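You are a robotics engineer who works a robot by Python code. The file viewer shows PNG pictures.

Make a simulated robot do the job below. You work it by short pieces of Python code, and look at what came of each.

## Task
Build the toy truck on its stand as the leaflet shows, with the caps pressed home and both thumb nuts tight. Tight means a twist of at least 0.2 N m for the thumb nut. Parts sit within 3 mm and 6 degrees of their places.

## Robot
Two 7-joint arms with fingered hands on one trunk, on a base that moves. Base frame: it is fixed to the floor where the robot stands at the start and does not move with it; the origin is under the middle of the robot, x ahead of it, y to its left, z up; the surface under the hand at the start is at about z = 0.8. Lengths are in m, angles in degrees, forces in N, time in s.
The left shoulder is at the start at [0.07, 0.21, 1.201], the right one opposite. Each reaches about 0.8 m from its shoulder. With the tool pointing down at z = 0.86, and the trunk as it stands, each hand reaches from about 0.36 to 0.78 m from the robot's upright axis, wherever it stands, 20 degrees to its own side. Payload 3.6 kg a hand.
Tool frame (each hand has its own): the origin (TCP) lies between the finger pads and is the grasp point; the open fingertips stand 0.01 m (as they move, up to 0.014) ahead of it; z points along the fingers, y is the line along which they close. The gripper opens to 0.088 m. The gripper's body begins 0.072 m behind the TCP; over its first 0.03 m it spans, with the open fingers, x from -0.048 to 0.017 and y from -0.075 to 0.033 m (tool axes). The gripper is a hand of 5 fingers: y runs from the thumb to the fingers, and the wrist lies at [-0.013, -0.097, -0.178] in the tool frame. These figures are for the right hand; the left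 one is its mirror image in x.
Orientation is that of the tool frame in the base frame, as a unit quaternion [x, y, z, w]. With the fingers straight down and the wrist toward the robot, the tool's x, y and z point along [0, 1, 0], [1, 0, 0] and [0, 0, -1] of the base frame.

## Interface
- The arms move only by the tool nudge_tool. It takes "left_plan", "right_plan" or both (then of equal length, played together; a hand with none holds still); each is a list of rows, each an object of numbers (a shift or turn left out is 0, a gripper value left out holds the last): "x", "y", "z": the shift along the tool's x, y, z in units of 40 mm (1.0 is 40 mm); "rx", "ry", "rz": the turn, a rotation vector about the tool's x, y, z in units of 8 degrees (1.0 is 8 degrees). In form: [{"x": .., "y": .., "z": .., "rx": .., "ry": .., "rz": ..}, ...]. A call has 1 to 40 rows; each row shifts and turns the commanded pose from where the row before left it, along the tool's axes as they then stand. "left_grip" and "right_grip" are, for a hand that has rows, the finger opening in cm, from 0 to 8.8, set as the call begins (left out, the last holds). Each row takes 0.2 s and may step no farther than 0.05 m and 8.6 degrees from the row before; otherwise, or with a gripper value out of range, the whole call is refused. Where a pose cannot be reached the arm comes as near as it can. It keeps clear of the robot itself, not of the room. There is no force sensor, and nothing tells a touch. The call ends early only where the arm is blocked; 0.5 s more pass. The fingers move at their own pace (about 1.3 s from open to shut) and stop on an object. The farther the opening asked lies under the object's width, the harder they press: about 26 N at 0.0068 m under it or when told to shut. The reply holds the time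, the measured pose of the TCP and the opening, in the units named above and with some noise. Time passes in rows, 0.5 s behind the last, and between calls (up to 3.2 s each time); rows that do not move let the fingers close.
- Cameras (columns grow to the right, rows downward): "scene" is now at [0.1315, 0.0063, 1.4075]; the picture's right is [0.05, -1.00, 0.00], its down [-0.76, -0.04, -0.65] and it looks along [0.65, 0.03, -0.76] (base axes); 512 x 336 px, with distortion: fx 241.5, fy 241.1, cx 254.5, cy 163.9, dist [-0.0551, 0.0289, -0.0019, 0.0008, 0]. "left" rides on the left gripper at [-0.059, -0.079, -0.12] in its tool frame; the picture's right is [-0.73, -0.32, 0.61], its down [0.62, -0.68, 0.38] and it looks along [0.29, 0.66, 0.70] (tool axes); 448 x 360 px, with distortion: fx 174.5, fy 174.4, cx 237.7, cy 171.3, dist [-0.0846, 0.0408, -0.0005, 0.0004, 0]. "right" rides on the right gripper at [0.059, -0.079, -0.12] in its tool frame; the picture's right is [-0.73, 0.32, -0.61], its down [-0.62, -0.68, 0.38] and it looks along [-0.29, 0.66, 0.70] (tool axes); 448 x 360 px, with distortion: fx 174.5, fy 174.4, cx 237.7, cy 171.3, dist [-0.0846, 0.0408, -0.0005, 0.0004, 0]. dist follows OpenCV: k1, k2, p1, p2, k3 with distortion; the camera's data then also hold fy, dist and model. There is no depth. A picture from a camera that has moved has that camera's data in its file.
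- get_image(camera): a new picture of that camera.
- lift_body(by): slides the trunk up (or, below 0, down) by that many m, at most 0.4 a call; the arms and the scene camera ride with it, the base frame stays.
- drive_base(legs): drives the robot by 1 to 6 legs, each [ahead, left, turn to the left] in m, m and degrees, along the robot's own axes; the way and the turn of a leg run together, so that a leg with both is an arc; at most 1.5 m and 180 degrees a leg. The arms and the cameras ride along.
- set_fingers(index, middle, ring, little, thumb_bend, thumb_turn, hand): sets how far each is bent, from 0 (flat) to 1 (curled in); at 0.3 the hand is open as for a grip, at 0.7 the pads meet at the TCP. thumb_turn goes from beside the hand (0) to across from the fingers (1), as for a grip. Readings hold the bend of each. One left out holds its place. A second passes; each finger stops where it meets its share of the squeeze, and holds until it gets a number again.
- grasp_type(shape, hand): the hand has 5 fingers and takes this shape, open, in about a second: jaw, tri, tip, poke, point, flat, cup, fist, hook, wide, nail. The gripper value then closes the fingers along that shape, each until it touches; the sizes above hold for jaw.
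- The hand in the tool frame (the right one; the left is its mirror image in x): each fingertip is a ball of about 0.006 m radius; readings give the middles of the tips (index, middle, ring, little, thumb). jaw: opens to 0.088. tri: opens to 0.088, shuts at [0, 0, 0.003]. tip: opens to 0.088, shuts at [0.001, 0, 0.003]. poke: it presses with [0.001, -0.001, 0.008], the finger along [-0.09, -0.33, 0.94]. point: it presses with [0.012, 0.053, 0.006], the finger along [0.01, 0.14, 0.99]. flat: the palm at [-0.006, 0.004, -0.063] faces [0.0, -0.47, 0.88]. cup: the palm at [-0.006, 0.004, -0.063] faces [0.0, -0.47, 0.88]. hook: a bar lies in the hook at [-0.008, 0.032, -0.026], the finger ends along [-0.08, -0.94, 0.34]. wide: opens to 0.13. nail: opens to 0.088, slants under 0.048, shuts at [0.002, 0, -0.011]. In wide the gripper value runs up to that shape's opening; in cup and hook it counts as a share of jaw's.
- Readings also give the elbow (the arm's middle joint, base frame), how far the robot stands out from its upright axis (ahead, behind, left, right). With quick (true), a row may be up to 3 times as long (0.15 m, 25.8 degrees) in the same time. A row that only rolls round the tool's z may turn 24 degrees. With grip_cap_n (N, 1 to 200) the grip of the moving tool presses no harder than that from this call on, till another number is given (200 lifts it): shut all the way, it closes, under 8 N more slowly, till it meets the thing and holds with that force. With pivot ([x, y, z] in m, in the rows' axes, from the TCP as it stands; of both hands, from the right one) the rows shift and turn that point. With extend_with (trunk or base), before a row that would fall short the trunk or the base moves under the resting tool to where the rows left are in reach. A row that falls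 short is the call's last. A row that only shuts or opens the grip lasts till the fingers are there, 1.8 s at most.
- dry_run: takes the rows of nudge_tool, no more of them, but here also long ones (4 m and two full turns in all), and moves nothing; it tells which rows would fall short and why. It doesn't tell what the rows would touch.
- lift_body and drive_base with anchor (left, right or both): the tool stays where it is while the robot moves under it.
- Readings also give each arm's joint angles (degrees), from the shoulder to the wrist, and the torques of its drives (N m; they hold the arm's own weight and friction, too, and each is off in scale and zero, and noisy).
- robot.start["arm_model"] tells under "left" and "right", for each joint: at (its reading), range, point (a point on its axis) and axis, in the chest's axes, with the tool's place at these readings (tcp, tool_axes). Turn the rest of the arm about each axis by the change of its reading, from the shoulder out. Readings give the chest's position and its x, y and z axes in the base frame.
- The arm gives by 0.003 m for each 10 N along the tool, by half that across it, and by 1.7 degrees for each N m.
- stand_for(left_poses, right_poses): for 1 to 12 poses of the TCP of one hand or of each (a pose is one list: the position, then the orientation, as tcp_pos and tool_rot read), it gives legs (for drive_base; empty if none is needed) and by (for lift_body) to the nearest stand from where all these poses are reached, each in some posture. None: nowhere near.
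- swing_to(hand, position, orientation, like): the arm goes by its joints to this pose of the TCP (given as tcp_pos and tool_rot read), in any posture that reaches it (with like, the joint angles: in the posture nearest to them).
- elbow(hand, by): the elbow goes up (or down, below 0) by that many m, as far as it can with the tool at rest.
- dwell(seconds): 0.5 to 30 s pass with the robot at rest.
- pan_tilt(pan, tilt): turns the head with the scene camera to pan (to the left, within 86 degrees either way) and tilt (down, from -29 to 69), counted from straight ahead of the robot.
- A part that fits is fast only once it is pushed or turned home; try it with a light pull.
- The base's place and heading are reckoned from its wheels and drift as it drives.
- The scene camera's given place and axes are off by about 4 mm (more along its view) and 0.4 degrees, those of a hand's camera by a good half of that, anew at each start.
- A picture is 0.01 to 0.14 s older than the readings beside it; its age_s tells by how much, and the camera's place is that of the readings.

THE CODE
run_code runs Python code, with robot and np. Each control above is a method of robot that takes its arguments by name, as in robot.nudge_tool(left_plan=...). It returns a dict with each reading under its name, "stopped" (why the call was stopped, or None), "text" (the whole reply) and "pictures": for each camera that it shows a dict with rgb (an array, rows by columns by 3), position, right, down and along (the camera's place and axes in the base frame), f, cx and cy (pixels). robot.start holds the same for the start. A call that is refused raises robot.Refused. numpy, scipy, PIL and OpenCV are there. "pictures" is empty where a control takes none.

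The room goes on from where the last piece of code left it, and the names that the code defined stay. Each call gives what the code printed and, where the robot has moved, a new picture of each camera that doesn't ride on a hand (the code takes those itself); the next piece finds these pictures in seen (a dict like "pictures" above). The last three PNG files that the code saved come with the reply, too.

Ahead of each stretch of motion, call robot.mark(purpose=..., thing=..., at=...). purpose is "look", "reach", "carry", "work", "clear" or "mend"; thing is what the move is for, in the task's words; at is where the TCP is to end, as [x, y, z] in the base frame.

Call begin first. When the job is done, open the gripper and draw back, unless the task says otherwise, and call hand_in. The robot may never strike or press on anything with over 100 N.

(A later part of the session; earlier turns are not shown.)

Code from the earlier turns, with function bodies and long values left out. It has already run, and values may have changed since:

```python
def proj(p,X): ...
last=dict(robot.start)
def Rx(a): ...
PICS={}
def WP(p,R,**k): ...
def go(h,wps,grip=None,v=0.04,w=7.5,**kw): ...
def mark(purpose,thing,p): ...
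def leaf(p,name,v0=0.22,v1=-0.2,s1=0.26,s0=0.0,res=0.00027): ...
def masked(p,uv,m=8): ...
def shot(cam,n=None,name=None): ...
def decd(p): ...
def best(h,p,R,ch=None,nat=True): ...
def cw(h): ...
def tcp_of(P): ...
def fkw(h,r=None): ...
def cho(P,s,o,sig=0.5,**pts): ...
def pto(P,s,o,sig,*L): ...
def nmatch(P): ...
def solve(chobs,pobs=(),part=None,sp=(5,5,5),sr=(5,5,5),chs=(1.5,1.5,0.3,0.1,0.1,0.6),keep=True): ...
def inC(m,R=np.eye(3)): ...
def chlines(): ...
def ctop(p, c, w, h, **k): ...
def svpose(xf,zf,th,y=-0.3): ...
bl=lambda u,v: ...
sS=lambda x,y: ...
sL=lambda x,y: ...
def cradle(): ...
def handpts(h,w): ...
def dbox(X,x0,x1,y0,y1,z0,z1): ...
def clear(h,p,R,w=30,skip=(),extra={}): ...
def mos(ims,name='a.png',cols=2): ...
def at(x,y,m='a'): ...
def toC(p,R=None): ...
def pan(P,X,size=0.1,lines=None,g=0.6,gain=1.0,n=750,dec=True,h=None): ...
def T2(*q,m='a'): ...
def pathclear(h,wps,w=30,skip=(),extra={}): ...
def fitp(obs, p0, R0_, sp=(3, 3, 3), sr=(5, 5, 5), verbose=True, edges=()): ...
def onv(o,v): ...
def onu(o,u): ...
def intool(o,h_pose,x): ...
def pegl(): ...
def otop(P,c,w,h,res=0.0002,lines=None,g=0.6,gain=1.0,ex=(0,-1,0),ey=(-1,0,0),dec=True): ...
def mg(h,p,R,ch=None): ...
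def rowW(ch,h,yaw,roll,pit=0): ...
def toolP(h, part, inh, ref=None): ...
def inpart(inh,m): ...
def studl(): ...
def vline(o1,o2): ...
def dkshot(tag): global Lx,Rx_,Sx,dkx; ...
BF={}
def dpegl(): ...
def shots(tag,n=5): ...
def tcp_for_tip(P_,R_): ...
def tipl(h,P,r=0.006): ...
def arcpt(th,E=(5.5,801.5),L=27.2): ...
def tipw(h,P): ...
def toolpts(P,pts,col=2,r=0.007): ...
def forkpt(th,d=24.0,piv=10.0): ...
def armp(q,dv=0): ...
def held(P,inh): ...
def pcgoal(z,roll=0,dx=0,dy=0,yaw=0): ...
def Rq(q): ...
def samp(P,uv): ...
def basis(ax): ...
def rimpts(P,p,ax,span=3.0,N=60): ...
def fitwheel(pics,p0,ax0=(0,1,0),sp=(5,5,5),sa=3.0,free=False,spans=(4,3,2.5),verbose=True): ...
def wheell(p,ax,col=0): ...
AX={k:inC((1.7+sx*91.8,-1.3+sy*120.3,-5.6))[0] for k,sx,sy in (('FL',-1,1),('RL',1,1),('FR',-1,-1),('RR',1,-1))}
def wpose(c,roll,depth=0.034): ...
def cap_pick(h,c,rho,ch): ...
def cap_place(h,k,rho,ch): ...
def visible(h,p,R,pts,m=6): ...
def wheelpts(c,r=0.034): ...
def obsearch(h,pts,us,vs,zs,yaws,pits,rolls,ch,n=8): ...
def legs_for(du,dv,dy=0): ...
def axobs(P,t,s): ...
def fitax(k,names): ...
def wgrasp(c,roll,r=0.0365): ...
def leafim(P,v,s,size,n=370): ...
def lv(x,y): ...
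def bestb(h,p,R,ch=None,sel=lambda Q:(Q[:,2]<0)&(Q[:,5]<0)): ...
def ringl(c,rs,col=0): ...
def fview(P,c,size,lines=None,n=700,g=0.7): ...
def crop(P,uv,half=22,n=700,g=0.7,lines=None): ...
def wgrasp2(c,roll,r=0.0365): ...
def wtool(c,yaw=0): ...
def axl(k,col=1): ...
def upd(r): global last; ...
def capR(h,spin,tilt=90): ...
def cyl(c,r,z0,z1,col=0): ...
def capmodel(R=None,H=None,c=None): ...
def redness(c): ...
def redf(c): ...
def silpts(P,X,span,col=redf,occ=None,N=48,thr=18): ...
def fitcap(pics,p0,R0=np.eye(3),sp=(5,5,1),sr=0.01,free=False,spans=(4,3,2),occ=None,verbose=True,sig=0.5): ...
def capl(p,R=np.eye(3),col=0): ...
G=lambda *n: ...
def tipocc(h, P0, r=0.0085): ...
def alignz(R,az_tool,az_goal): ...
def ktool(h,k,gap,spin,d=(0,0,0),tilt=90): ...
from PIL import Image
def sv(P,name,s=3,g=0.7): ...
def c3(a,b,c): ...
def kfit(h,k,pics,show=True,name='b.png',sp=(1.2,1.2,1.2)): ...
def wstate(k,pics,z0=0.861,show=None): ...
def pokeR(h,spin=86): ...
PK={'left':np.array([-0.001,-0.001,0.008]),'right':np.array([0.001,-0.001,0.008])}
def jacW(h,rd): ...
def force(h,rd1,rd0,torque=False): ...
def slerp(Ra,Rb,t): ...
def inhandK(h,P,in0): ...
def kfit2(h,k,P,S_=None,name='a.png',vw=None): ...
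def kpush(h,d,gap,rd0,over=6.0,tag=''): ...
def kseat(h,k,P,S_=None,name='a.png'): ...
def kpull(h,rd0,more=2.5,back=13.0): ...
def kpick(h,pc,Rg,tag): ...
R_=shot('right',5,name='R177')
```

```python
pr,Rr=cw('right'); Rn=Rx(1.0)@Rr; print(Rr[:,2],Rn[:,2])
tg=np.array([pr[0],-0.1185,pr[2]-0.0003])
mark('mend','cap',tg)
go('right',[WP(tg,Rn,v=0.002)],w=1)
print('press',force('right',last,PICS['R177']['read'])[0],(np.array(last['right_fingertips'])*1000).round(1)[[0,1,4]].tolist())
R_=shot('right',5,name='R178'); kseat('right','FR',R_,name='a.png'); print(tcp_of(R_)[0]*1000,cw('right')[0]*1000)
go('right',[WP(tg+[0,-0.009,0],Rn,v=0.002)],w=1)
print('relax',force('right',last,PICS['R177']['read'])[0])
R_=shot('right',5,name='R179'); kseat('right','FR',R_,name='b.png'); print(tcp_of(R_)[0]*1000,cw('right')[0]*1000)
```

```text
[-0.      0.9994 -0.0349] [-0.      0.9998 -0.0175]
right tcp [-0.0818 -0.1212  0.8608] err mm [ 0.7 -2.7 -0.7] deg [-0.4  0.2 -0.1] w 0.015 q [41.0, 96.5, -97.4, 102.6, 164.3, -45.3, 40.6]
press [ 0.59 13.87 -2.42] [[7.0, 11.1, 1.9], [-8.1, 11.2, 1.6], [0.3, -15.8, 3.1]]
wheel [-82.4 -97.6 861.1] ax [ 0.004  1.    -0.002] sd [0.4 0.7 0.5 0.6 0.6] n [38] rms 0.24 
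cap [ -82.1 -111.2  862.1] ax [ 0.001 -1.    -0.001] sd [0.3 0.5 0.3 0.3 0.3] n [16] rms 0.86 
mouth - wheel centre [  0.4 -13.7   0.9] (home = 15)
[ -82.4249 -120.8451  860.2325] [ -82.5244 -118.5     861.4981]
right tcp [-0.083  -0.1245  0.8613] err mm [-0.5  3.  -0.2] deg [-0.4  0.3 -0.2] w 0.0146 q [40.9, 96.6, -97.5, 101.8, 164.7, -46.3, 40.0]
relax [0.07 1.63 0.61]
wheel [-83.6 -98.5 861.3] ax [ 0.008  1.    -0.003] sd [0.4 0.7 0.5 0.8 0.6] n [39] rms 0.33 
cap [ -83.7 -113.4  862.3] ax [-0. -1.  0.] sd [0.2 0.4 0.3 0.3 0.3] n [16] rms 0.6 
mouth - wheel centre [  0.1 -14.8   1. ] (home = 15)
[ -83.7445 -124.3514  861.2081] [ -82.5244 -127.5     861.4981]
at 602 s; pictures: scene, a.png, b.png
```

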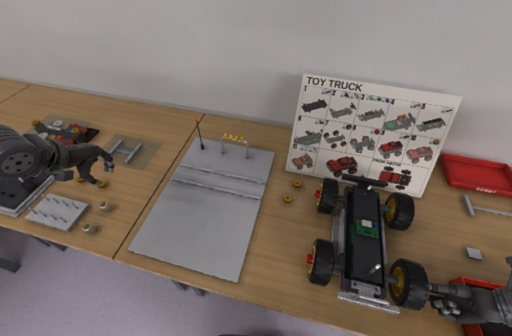

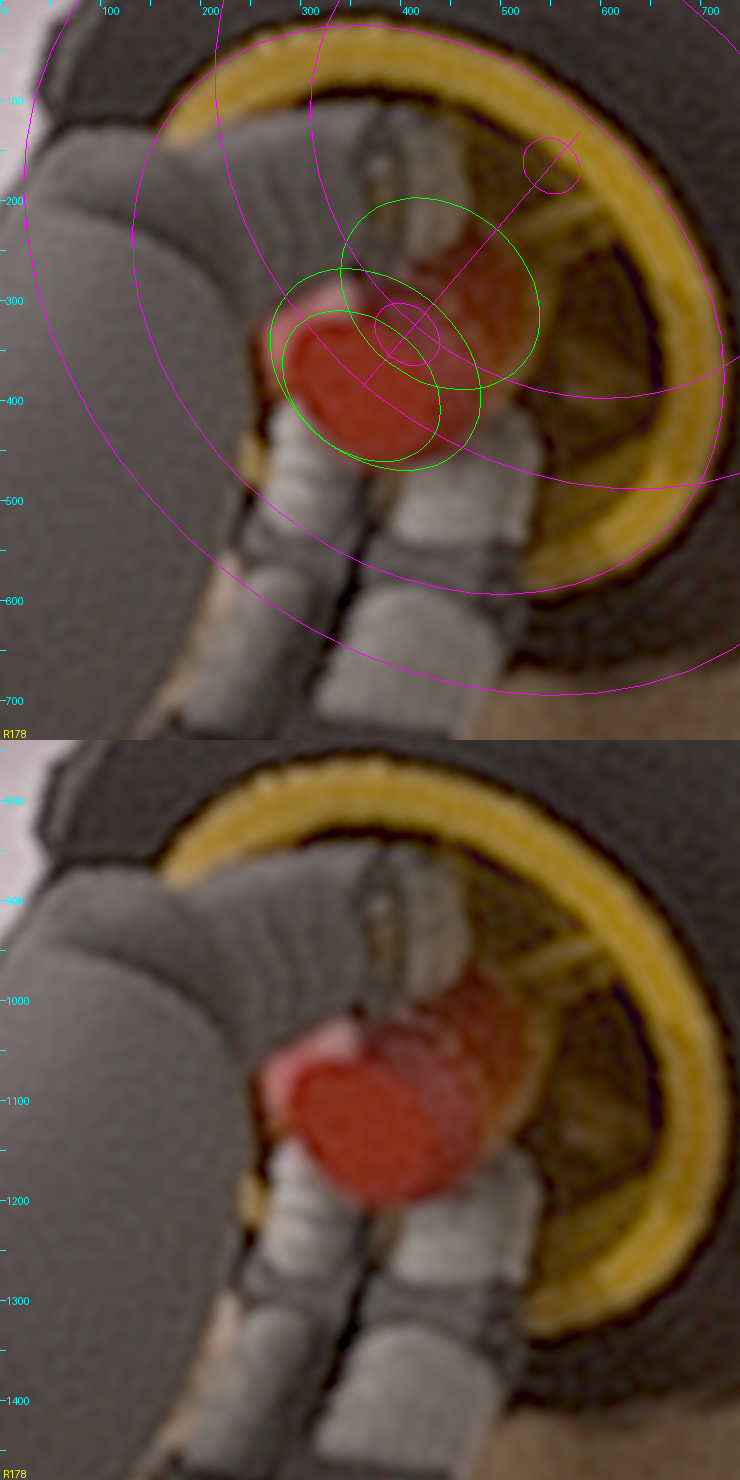

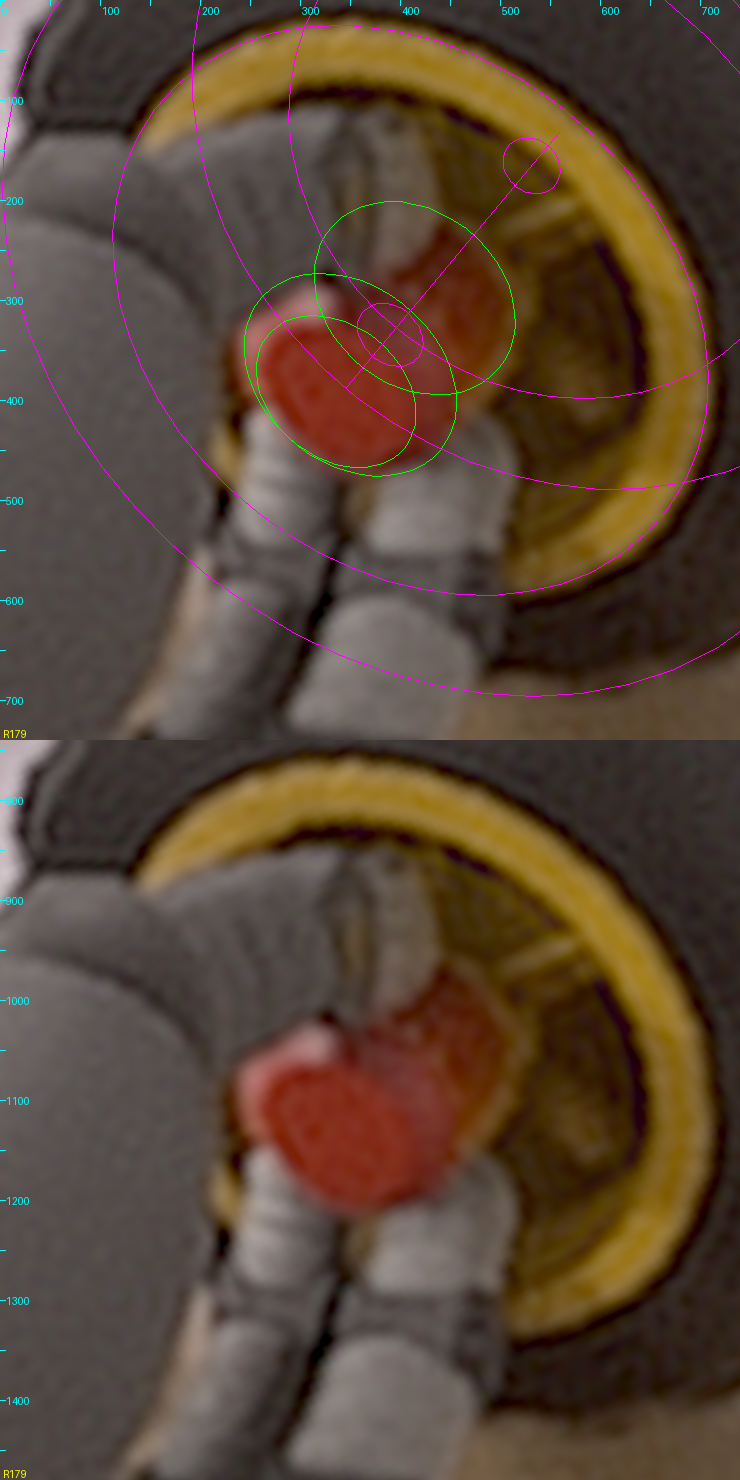

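```python
def depthK(h,k,P,vw):
    s=np.sign(AX[k][1])
    c,a=fitwheel([P],np.array([AX[k][0],vw,0.8605]),sp=(3,2,3),sa=0.7,verbose=False)
    c1,a1=fitwheel([P],c,sp=(3,0.05,3),sa=0.05,verbose=False)
    Rk=alignz(np.eye(3),np.array([0,0,1.]),np.array([0,s,0.]))
    p,R=fitcap([P],c1+[0,s*0.015,0.001],Rk,sp=(0.3,5,0.3),sr=0.3,occ=tipocc(h,P),spans=(4,3,2),verbose=False)
    return ((p-c1)*1000).round(1),(c1*1000).round(1),a.round(3)
for n in (152,153,154,155,156,157,158): print(n,depthK('left','RL',PICS['L%d'%n],0.0888))
for n in (164,165): print(n,depthK('left','FL',PICS['L%d'%n],0.0885))
for n in (169,170,171): print(n,depthK('right','RR',PICS['R%d'%n],-0.0985))
for n in (175,176,177,178,179): print(n,depthK('right','FR',PICS['R%d'%n],-0.0985))
# side-by-side, registered on the rim
ims=[]
for n in (175,176,178,179):
    P=PICS['R%d'%n]; d_,c1,a=depthK('right','FR',P,-0.0985); X_=c1/1000+[0,-0.02,0]
    ims.append(pan(P,X_,0.05,n=740,g=0.45,lines=capl(c1/1000+[0,-0.0148,0.001],alignz(np.eye(3),np.array([0,0,1.]),np.array([0,-1,0.])))))
mos(ims,'a.png',2)
```

```text
152 (array([-0.2, 16.2,  1.2]), array([103.5,  88.4, 860.7]), array([0.022, 1.   , 0.002]))
153 (array([-0.7, 15. ,  0.5]), array([103.2,  88.8, 860.6]), array([-0.008,  1.   , -0.003]))
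154 (array([-0.3, 16.1,  1. ]), array([103.3,  87.2, 860.1]), array([0.001, 1.   , 0.01 ]))
155 (array([-0.4, 16. ,  1.1]), array([103.6,  87.6, 860.4]), array([0.005, 1.   , 0.013]))
156 (array([-0.3, 16.1,  1.1]), array([102.9,  87.4, 860. ]), array([0.005, 1.   , 0.011]))
157 (array([-0.2, 14.9,  1.1]), array([103.7,  88. , 860.9]), array([0.007, 1.   , 0.003]))
158 (array([-0. , 15.1,  1. ]), array([102.4,  88.8, 861.4]), array([0.001, 1.   , 0.005]))
164 (array([ 0.2, 14.1,  0.9]), array([-81.7,  88.1, 861.7]), array([-0.001,  1.   ,  0.004]))
165 (array([-0.1, 15. ,  1. ]), array([-81.6,  88.9, 861. ]), array([0.002, 1.   , 0.002]))
169 (array([ -0.1, -13.9,   1.1]), array([102. , -98.4, 861. ]), array([0.001, 1.   , 0.001]))
170 (array([ -0.1, -14.8,   1.1]), array([101.1, -98.3, 860.9]), array([ 0.002,  1.   , -0.001]))
171 (array([ -0.1, -15. ,   1.1]), array([ 100.8, -100.2,  861.4]), array([0.003, 1.   , 0.001]))
175 (array([  0.2, -13.2,   0.9]), array([-83.1, -97.7, 861.2]), array([ 0.003,  1.   , -0.002]))
176 (array([  0.1, -15.1,   1. ]), array([-82.7, -99. , 860.3]), array([ 0.005,  1.   , -0.001]))
177 (array([ -0.2, -20.3,   1. ]), array([-82.4, -99. , 861.7]), array([ 0.004,  1.   , -0.003]))
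178 (array([  0.4, -13.6,   0.9]), array([-82.5, -97.6, 861.2]), array([ 0.004,  1.   , -0.002]))
179 (array([  0.1, -14.8,   1. ]), array([-83.7, -98.6, 861.3]), array([ 0.008,  1.   , -0.002]))
at 602 s; pictures: a.png
```

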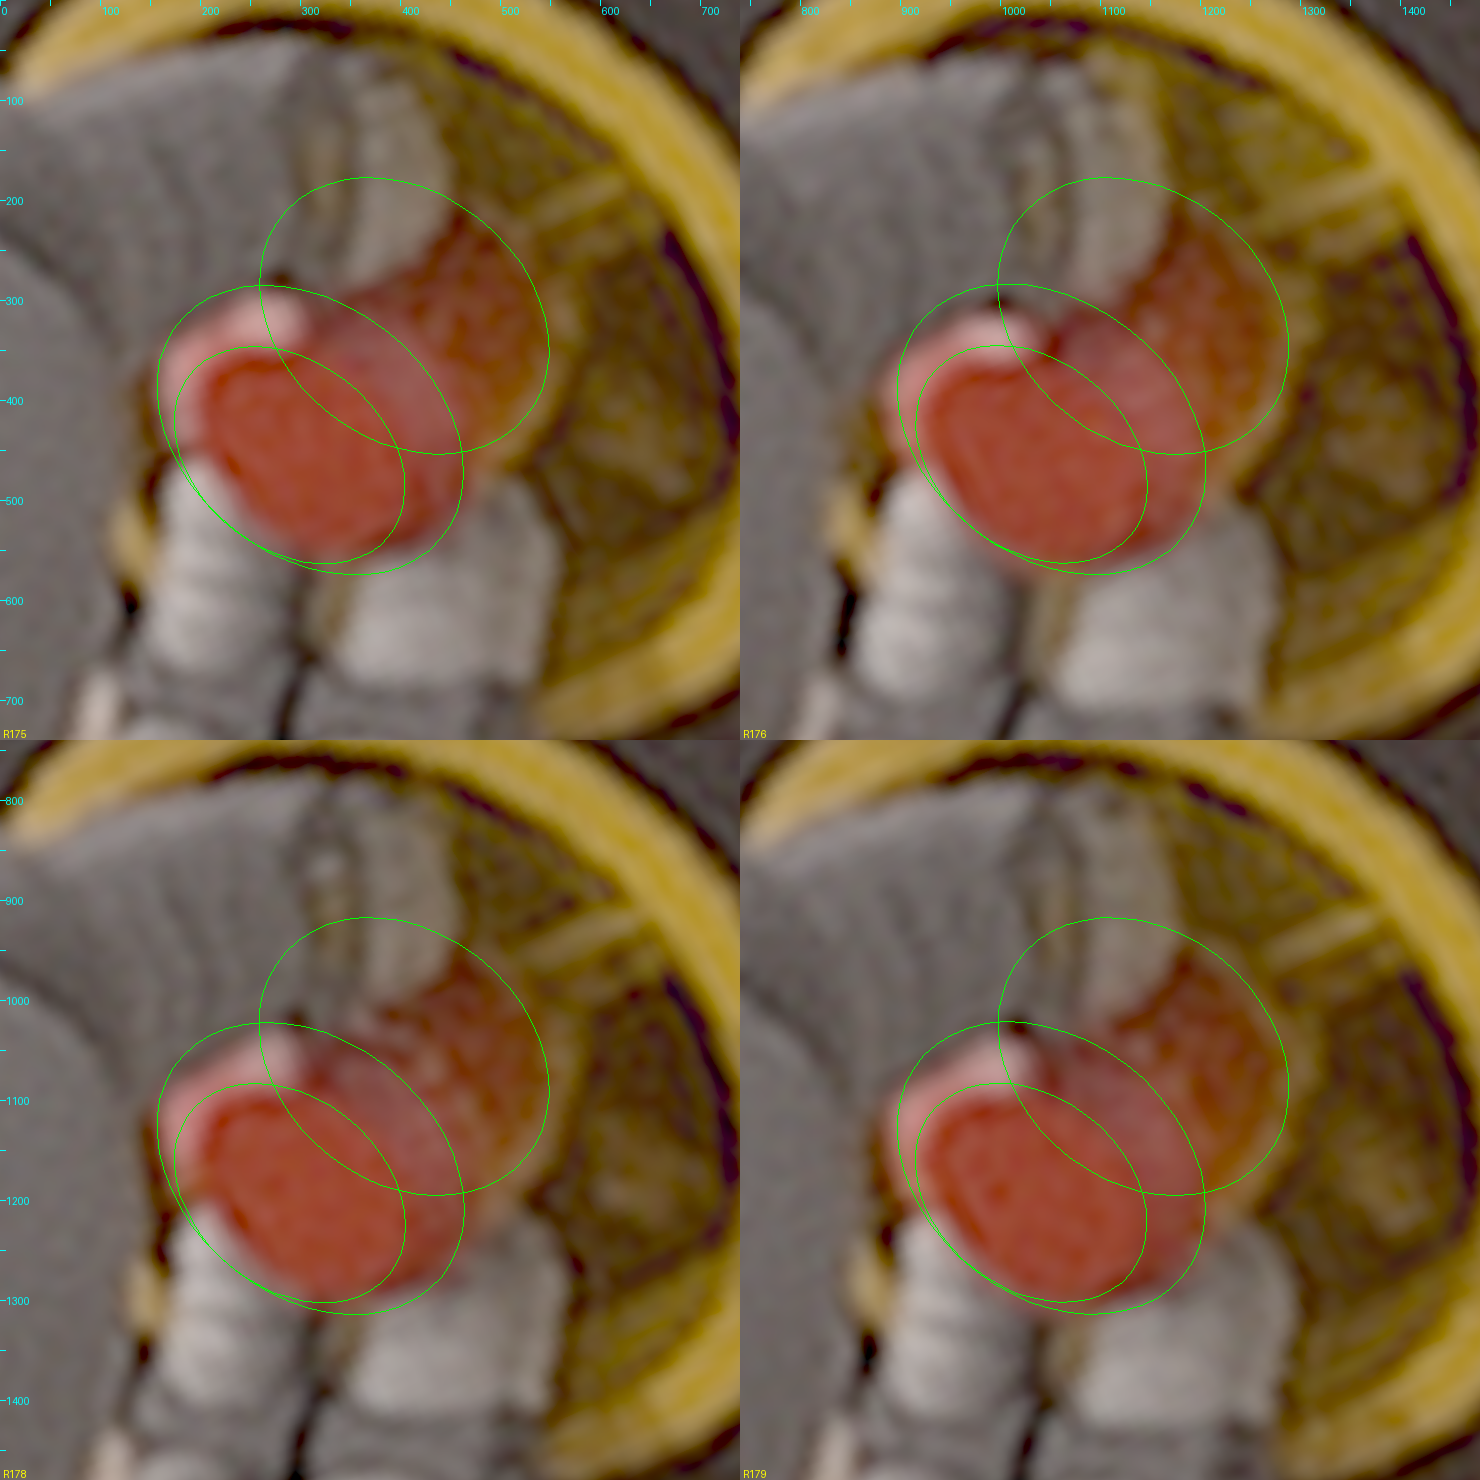

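```python
pr,Rr=cw('right')
for sp_ in (70,80,86):
    Rp=pokeR('right',sp_)
    for k in ('FR','RR'):
        ce=AX[k]+[0,-0.006,0]
        print(sp_,k,[ (clear('right',ce+[0,-g_/1000,0]-Rp@PK['right'],Rp,5,skip=('w'+k,'axR','axF'))) for g_ in (0,14,25)],best('right',ce-Rp@PK['right'],Rp))
print(pokeR('right',80))
```

```text
70 FR [(14, 'body', 6), (1, 'body', 6), (-10, 'body', 7)] (17, [149, 66, 130, 118, -116, -32, -39], [-0.19, -0.3, 1.28])
70 RR [(32, 'table', 8), (32, 'table', 8), (32, 'table', 8)] (41, [-5, 79, -22, 89, 121, -40, 76], [-0.23, -0.31, 1.13])
80 FR [(14, 'body', 6), (0, 'body', 6), (-9, 'body', 7)] (15, [155, 66, 130, 117, -141, -24, -7], [-0.19, -0.3, 1.29])
80 RR [(34, 'table', 5), (34, 'table', 5), (34, 'table', 5)] (35, [42, 82, -73, 85, 129, -45, 79], [-0.2, -0.31, 1.16])
86 FR [(14, 'body', 6), (0, 'body', 6), (-8, 'body', 7)] (12, [150, 63, 135, 116, -151, -26, 7], [-0.18, -0.29, 1.3])
86 RR [(35, 'table', 5), (35, 'table', 5), (35, 'table', 5)] (31, [63, 80, -95, 82, 132, -50, 82], [-0.18, -0.3, 1.16])
[[ 0.978   0.1488  0.1459]
 [-0.09   -0.3299  0.9397]
 [ 0.188  -0.9322 -0.3093]]
at 602 s; pictures: none, as the robot has not moved
```

```python
for pit in (2,8,14,25,32):
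    R=capR('right',86,90-pit) if False else Rx(-pit)@capR('right',86)
    print(pit,R[:,2].round(2),[clear('right',AX['FR']+[0,-0.0065-g_/1000,dz/1000]-R@PK['right'],R,5,skip=('wFR','axF')) for g_,dz in ((0,0),(5,0),(5,6),(12,12))],clear('right',np.array([-0.083,-0.144,0.866]),R,27,skip=('wFR','axF')))
```

```text
2 [-0.    1.   -0.03] [(12, 'body', 17), (11, 'body', 8), (11, 'body', 8), (4, 'body', 8)] (11, 'body', 8)
8 [-0.    0.99 -0.14] [(13, 'body', 8), (8, 'body', 8), (8, 'body', 8), (3, 'body', 8)] (9, 'body', 8)
14 [-0.    0.97 -0.24] [(12, 'body', 8), (7, 'body', 8), (8, 'body', 8), (5, 'body', 7)] (8, 'body', 8)
25 [-0.    0.91 -0.42] [(15, 'body', 7), (10, 'body', 7), (14, 'body', 7), (15, 'body', 7)] (12, 'body', 7)
32 [-0.    0.85 -0.53] [(20, 'body', 7), (16, 'body', 7), (21, 'body', 7), (23, 'body', 7)] (17, 'body', 7)
at 602 s; pictures: none, as the robot has not moved
```

```python
pr,Rr=cw('right'); Rp=Rx(-22)@capR('right',84)
ps=np.array([-0.083,-0.1475,0.870])
wr=[WP(pr+[0,-0.001,0],Rr,v=0.0004),WP(pr+[0,-0.012,0.001],slerp(Rr,Rp,0.15),v=0.005),WP(ps,Rp,v=0.004)]
print(pathclear('right',wr,26,skip=('wFR','axF')))
mark('clear','cap',ps)
go('right',wr,grip=2.6,w=5)
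upd(robot.grasp_type(shape='poke',hand='right')); print(last['right_bend'],last['right_fingertips'][0])
R_=shot('right',5,name='R180')
print(depthK('right','FR',R_,-0.0985))
pt,Rt=tcp_of(R_); print(((np.array(R_['read']['right_fingertips'])@Rt.T+pt)*1000).round(1)[0],pt*1000,cw('right')[0]*1000)
mos([pan(R_,AX['FR'],0.09,n=740)],'a.png',1)
```

```text
[(16, 'body', 19), (15, 'body', 19), (15, 'body', 19), (15, 'body', 19), (15, 'body', 19), (15, 'body', 19), (17, 'body', 17), (12, 'body', 8), (8, 'body', 8), (8, 'body', 7), (9, 'body', 7)]
right tcp [-0.0831 -0.1451  0.8695] err mm [-0.1  2.4 -0.5] deg [-0.1  0.1 -0.1] w 0.0259 q [37.3, 105.9, -87.0, 115.2, 131.3, -34.0, 70.0]
[0.67, 0.9, 0.92, 0.92, 1.0, 0.95] [0.0008, 0.0053, 0.0037]
(array([ -0.2, -15.4,   1. ]), array([-83.6, -97.8, 861.1]), array([ 0.02 ,  1.   , -0.011]))
[ -82.8 -143.3  864.1] [ -84.1299 -144.7278  870.316 ] [ -83.  -147.5  870. ]
at 608 s; pictures: scene, a.png
```

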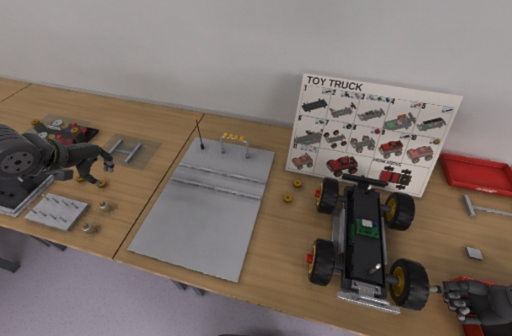

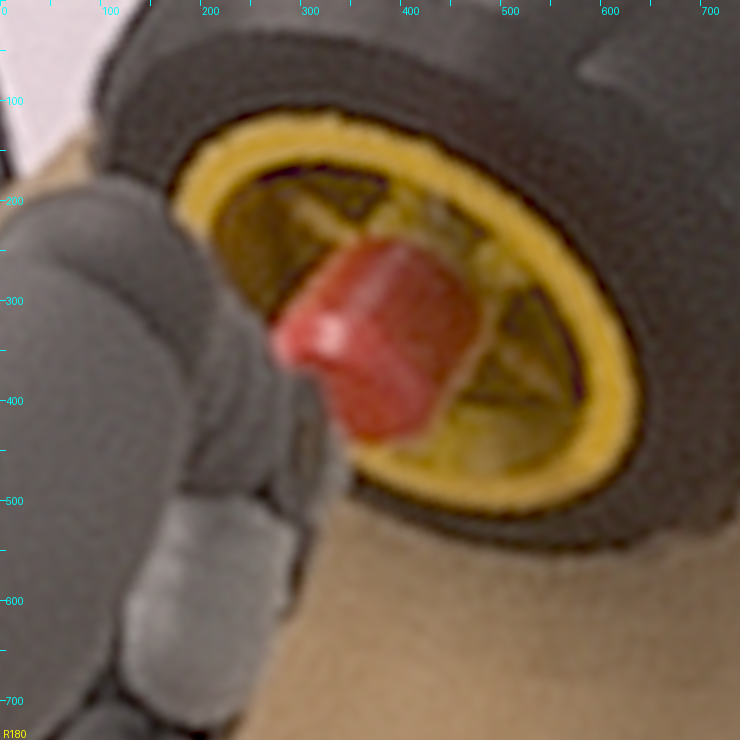

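```python
pr,Rr=cw('right'); rd0=R_['read']
tg=pr+[-0.0015,0.0215,-0.0063]
mark('work','cap',tg)
go('right',[WP(pr+[-0.0015,0.0025,-0.0063],Rr,v=0.002),WP(tg,Rr,v=0.0025)],grip=0,grip_cap_n=26)
print(force('right',last,rd0))
R_=shot('right',5,name='R181')
print(depthK('right','FR',R_,-0.0975))
pt,Rt=tcp_of(R_); print(((np.array(R_['read']['right_fingertips'])@Rt.T+pt)*1000).round(1)[0],pt*1000,cw('right')[0]*1000)
mos([pan(PICS['R180'],AX['FR'],0.09,n=740),pan(R_,AX['FR'],0.09,n=740)],'a.png',2)
```

```text
right tcp [-0.0861 -0.1379  0.865 ] err mm [ -1.6 -11.9   1.3] deg [-0.8  0.1 -0.7] w 0.0 q [35.1, 105.6, -85.3, 117.8, 126.9, -31.0, 75.5]
(array([-1.54, 29.55, -2.46]), array([ 0.36,  0.08, -0.16,  0.27, -0.31,  0.07, -0.08]))
(array([ -0.2, -16.1,   1. ]), array([-84. , -97.5, 860.8]), array([ 0.011,  1.   , -0.011]))
[ -83.8 -135.3  862.6] [ -85.8772 -137.6738  864.7153] [ -84.5 -126.   863.7]
at 610 s; pictures: scene, a.png
```

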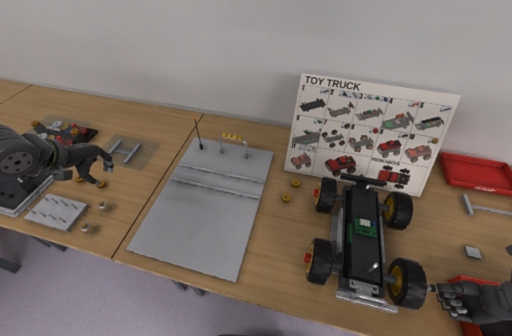

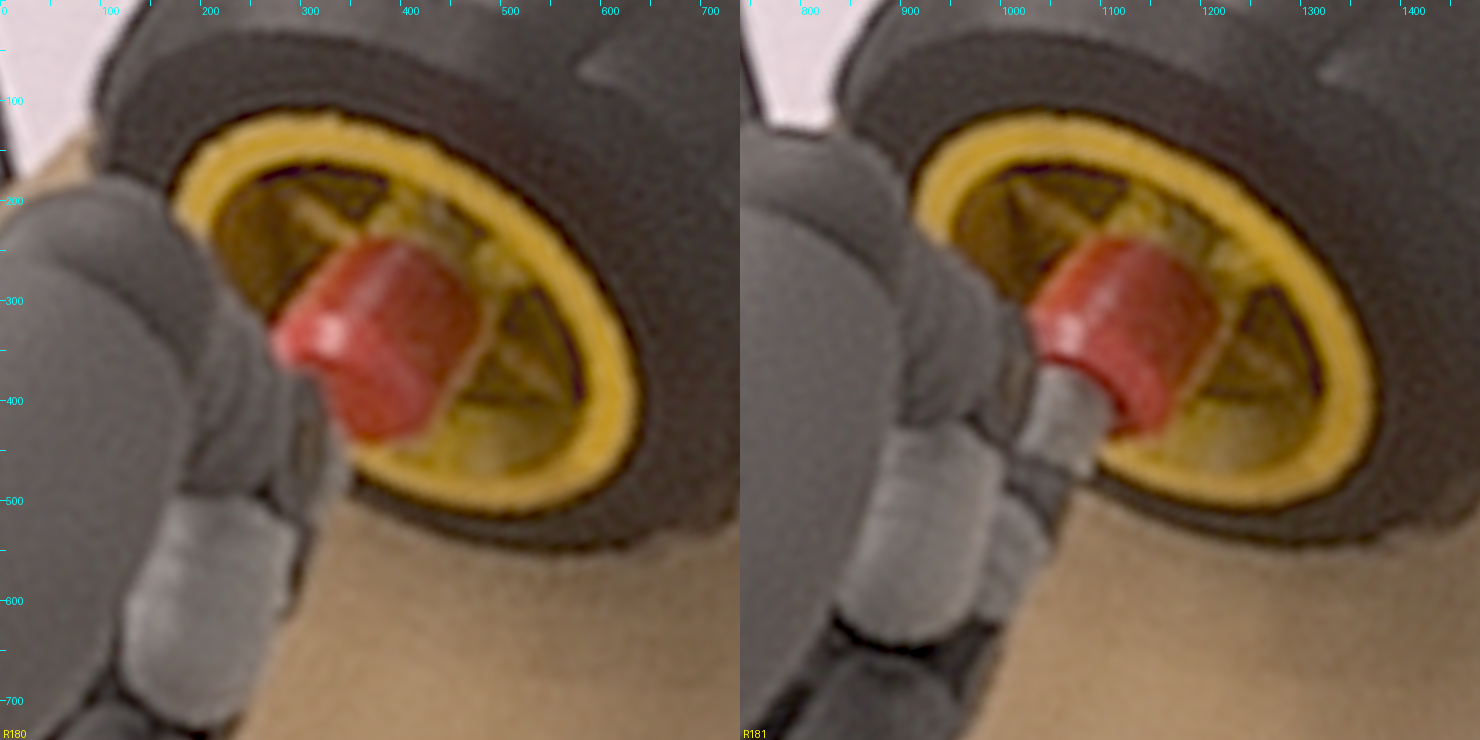

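```python
pr,Rr=cw('right')
pa=np.array([pr[0],-0.1495,pr[2]+0.001])
pb=np.array([0.1008,-0.151,pr[2]])
wr=[WP(pa,Rr,v=0.007),WP(pa+[0.015,-0.002,0.008],Rr,v=0.01),WP(pb+[-0.03,-0.002,0.006],Rr,v=0.035),WP(pb,Rr,v=0.015)]
print(pathclear('right',wr,3,skip=('wFR','axF','axR')))
print(go('right',wr,dry=True)['text'][:30])
mark('reach','cap',pb)
go('right',wr)
R_=shot('right',5,name='R182')
d_,c1,a_=depthK('right','RR',R_,-0.0985); print(d_,c1)
pt,Rt=tcp_of(R_); tipR=(np.array(R_['read']['right_fingertips'])@Rt.T+pt)[0]*1000; print(tipR.round(1),pt*1000,cw('right')[0]*1000)
mos([pan(R_,AX['RR'],0.09,n=740)],'a.png',1)
```

```text
[(19, 'body', 8), (14, 'body', 8), (8, 'body', 7), (6, 'body', 7), (8, 'body', 7), (8, 'body', 7), (8, 'body', 7), (10, 'body', 8), (27, 'wRR', 9), (20, 'wRR', 9), (20, 'wRR', 9), (19, 'wRR', 9), (18, 'wRR', 9)]
13 rows: every row is in reach
every row is in reach
right fi
right tcp [ 0.1    -0.149   0.8635] err mm [-0.8  2.  -0.2] deg [-0.4  0.2 -0.1] w 0.0 q [49.1, 78.4, -74.8, 78.8, 122.1, -58.6, 80.3]
[ -0.2 -15.2   0.9] [101.2 -99.6 860.8]
[ 101.4 -146.7  862.6] [  99.3887 -148.5868  863.5999] [ 100.8 -151.   863.7]
at 613 s; pictures: scene, a.png
```

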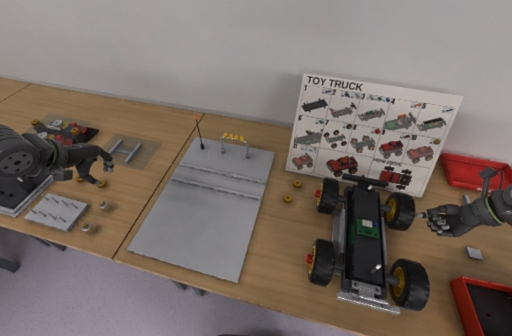

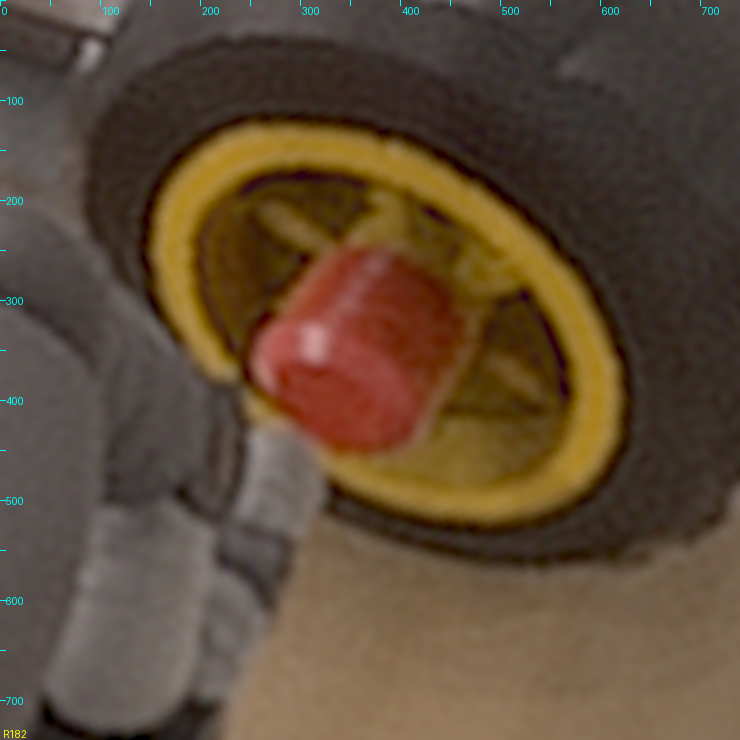

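```python
pr,Rr=cw('right'); rd0=R_['read']
tg=pr+[-0.0002,0.026,-0.0007]
mark('work','cap',tg)
go('right',[WP(pr+[-0.0002,0.007,-0.0007],Rr,v=0.004),WP(tg,Rr,v=0.003)])
print(force('right',last,rd0))
R_=shot('right',5,name='R183')
print(depthK('right','RR',R_,-0.0975))
pt,Rt=tcp_of(R_); print(((np.array(R_['read']['right_fingertips'])@Rt.T+pt)*1000).round(1)[0],pt*1000,cw('right')[0]*1000)
mos([pan(PICS['R182'],AX['RR'],0.09,n=740),pan(R_,AX['RR'],0.09,n=740)],'a.png',2)
Xb=np.array([-0.085,-0.38,0.84]); o=[]
for k,P in PICS.items():
    try:
        d_=Xb-P['position']
        if d_@P['along']>0:
            uv=proj(P,Xb[None])[0]
            if 30<uv[0]<P['rgb'].shape[1]-30 and 30<uv[1]<P['rgb'].shape[0]-30 and np.linalg.norm(d_)<0.42: o.append((k,round(float(np.linalg.norm(d_)),2),P['position'].round(2).tolist()))
    except Exception as ex: pass
print(o)
```

```text
right tcp [ 0.1011 -0.1396  0.8626] err mm [  0.5 -14.6  -0.4] deg [-0.9 -0.1 -0.9] w 0.0 q [49.3, 78.3, -74.7, 82.0, 119.1, -56.5, 85.0]
(array([-3.97, 29.73, -4.93]), array([-0.09,  0.16,  0.14,  0.46, -0.17,  0.1 , -0.01]))
(array([ -0.1, -15.9,   1. ]), array([102.2, -97.9, 860.7]), array([ 0.006,  1.   , -0.014]))
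[ 102.8 -136.6  861.9] [ 100.6908 -138.4571  862.8469] [ 100.6 -125.   863. ]
[('R79', 0.4, [0.2, -0.22, 1.08]), ('L114', 0.36, [-0.15, -0.07, 1.01]), ('L115', 0.38, [-0.15, -0.05, 1.01]), ('L116', 0.41, [-0.15, -0.01, 1.01])]
at 616 s; pictures: scene, a.png
```

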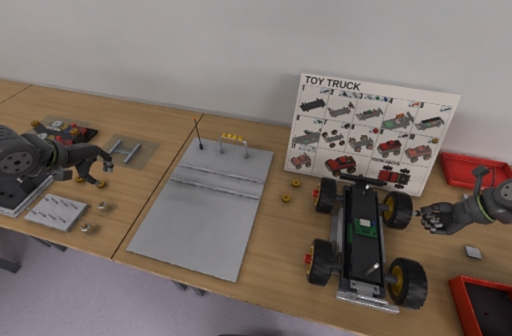

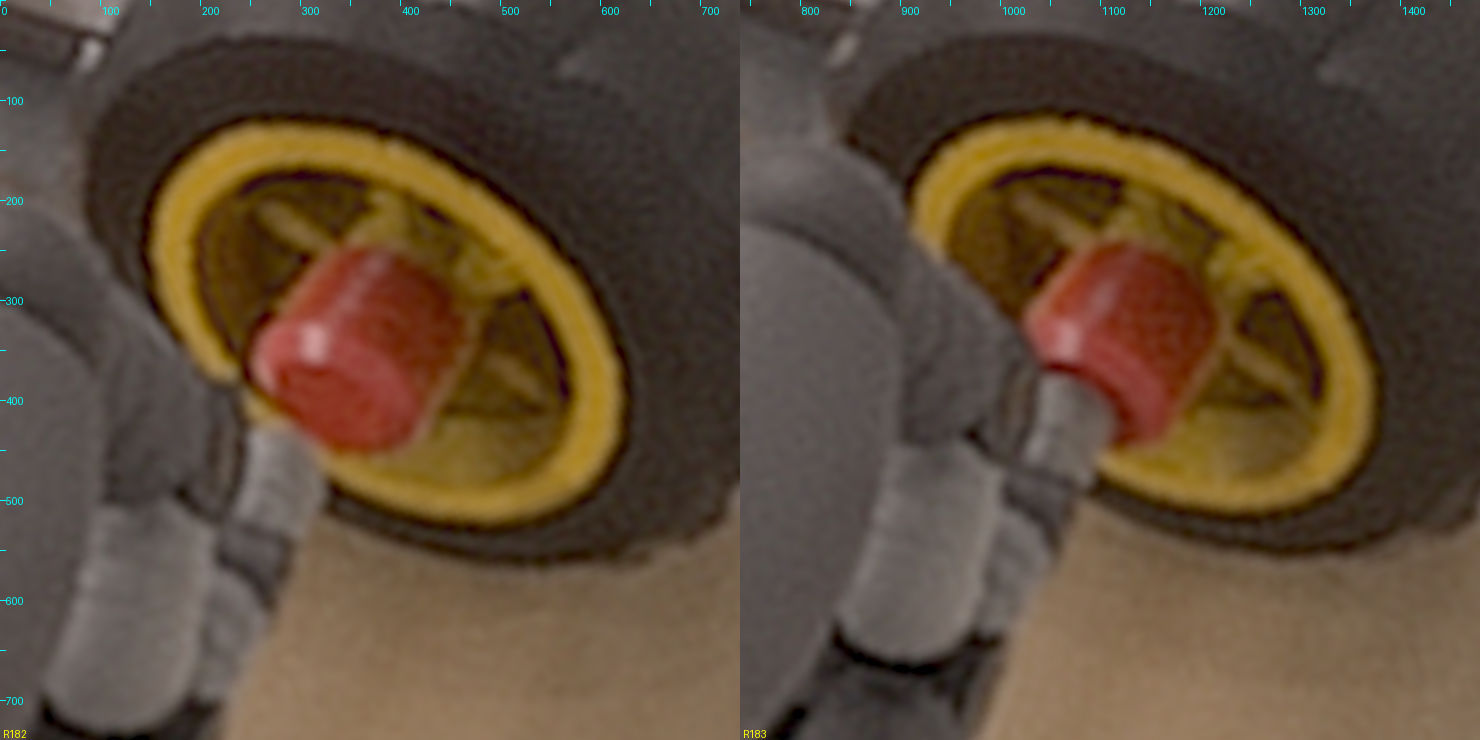

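```python
o=[]
for k,P in PICS.items():
    n_=0
    for X_ in (BF['holeF'],BF['holeR'],BF['roofRF'],BF['roofFN']):
        d_=X_-P['position']
        if d_@P['along']>0.3*np.linalg.norm(d_):
            uv=proj(P,X_[None])[0]
            if 5<uv[0]<P['rgb'].shape[1]-5 and 5<uv[1]<P['rgb'].shape[0]-5 and (P['cam']=='scene' or not masked(P,uv,1)): n_+=1
    if n_>=3: o.append((round(float(np.linalg.norm(Xb-P['position'])/P['f']*1000),2),k,P['position'].round(2).tolist()))
o.sort(); print(o[:40])
```

```text
[(2.07, 'L114', [-0.15, -0.07, 1.01]), (2.08, 'L119', [0.02, -0.07, 1.0]), (2.14, 'L120', [0.01, -0.05, 1.0]), (2.15, 'L115', [-0.15, -0.05, 1.01]), (2.31, 'R79', [0.2, -0.22, 1.08]), (2.34, 'L116', [-0.15, -0.01, 1.01]), (2.34, 'L121', [0.01, -0.02, 1.0]), (2.69, 'S0', [-0.37, -0.26, 1.41]), (2.78, 'L72', [-0.02, 0.08, 0.99]), (2.8, 'L71', [-0.02, 0.08, 1.0]), (2.81, 'L70', [-0.01, 0.07, 1.01]), (2.84, 'L74', [0.01, 0.07, 1.01]), (2.87, 'L73', [0.01, 0.07, 1.02]), (2.94, 'S104', [-0.23, 0.03, 1.4]), (2.94, 'S105', [-0.23, 0.03, 1.4]), (2.94, 'S106', [-0.23, 0.03, 1.4]), (2.94, 'S107', [-0.23, 0.03, 1.4]), (2.95, 'S108', [-0.23, 0.03, 1.41]), (2.95, 'S94', [-0.23, 0.03, 1.41]), (2.95, 'S95', [-0.23, 0.03, 1.41]), (2.95, 'S96', [-0.23, 0.03, 1.41]), (2.96, 'S100', [-0.23, 0.03, 1.41]), (2.96, 'S101', [-0.23, 0.03, 1.41]), (2.96, 'S102', [-0.23, 0.03, 1.41]), (2.96, 'S103', [-0.23, 0.03, 1.41]), (2.96, 'S109', [-0.23, 0.03, 1.41]), (2.96, 'S110', [-0.23, 0.03, 1.41]), (2.96, 'S111', [-0.23, 0.03, 1.41]), (2.96, 'S86', [-0.23, 0.03, 1.41]), (2.96, 'S97', [-0.23, 0.03, 1.41]), (2.96, 'S98', [-0.23, 0.03, 1.41]), (2.96, 'S99', [-0.23, 0.03, 1.41]), (2.97, 'S60', [-0.23, 0.03, 1.41]), (2.97, 'S69', [-0.23, 0.03, 1.41]), (2.97, 'S78', [-0.23, 0.03, 1.41]), (2.97, 'S79', [-0.23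, 0.03, 1.41]), (2.97, 'S80', [-0.23, 0.03, 1.41]), (2.97, 'S81', [-0.23, 0.03, 1.41]), (2.97, 'S82', [-0.23, 0.03, 1.41]), (2.97, 'S83', [-0.23, 0.03, 1.41])]
at 616 s; pictures: none, as the robot has not moved
```

```python
def sv(P,name,s=3,g=0.7):
    if isinstance(P,dict):
        a=P['rgb'].astype(float)/255; im=Image.fromarray((np.clip(a,0,1)**g*255).astype(np.uint8)); im.resize((im.width*s,im.height*s),Image.LANCZOS).save(name)
    else: Image.fromarray(np.clip(np.asarray(P),0,255).astype(np.uint8)).save(name)
mos([pan(PICS[n],Xb,0.36,n=740) for n in ('S0','R79','L114','L119')],'a.png',2)
leaf(decd(PICS['R3']),'b.png',0.1,-0.2,0.18,0.0,0.00021)
leaf(decd(PICS['R146']),'c.png',0.22,0.02,0.18,0.0,0.00016)
```

```text
at 616 s; pictures: a.png, b.png, c.png
```

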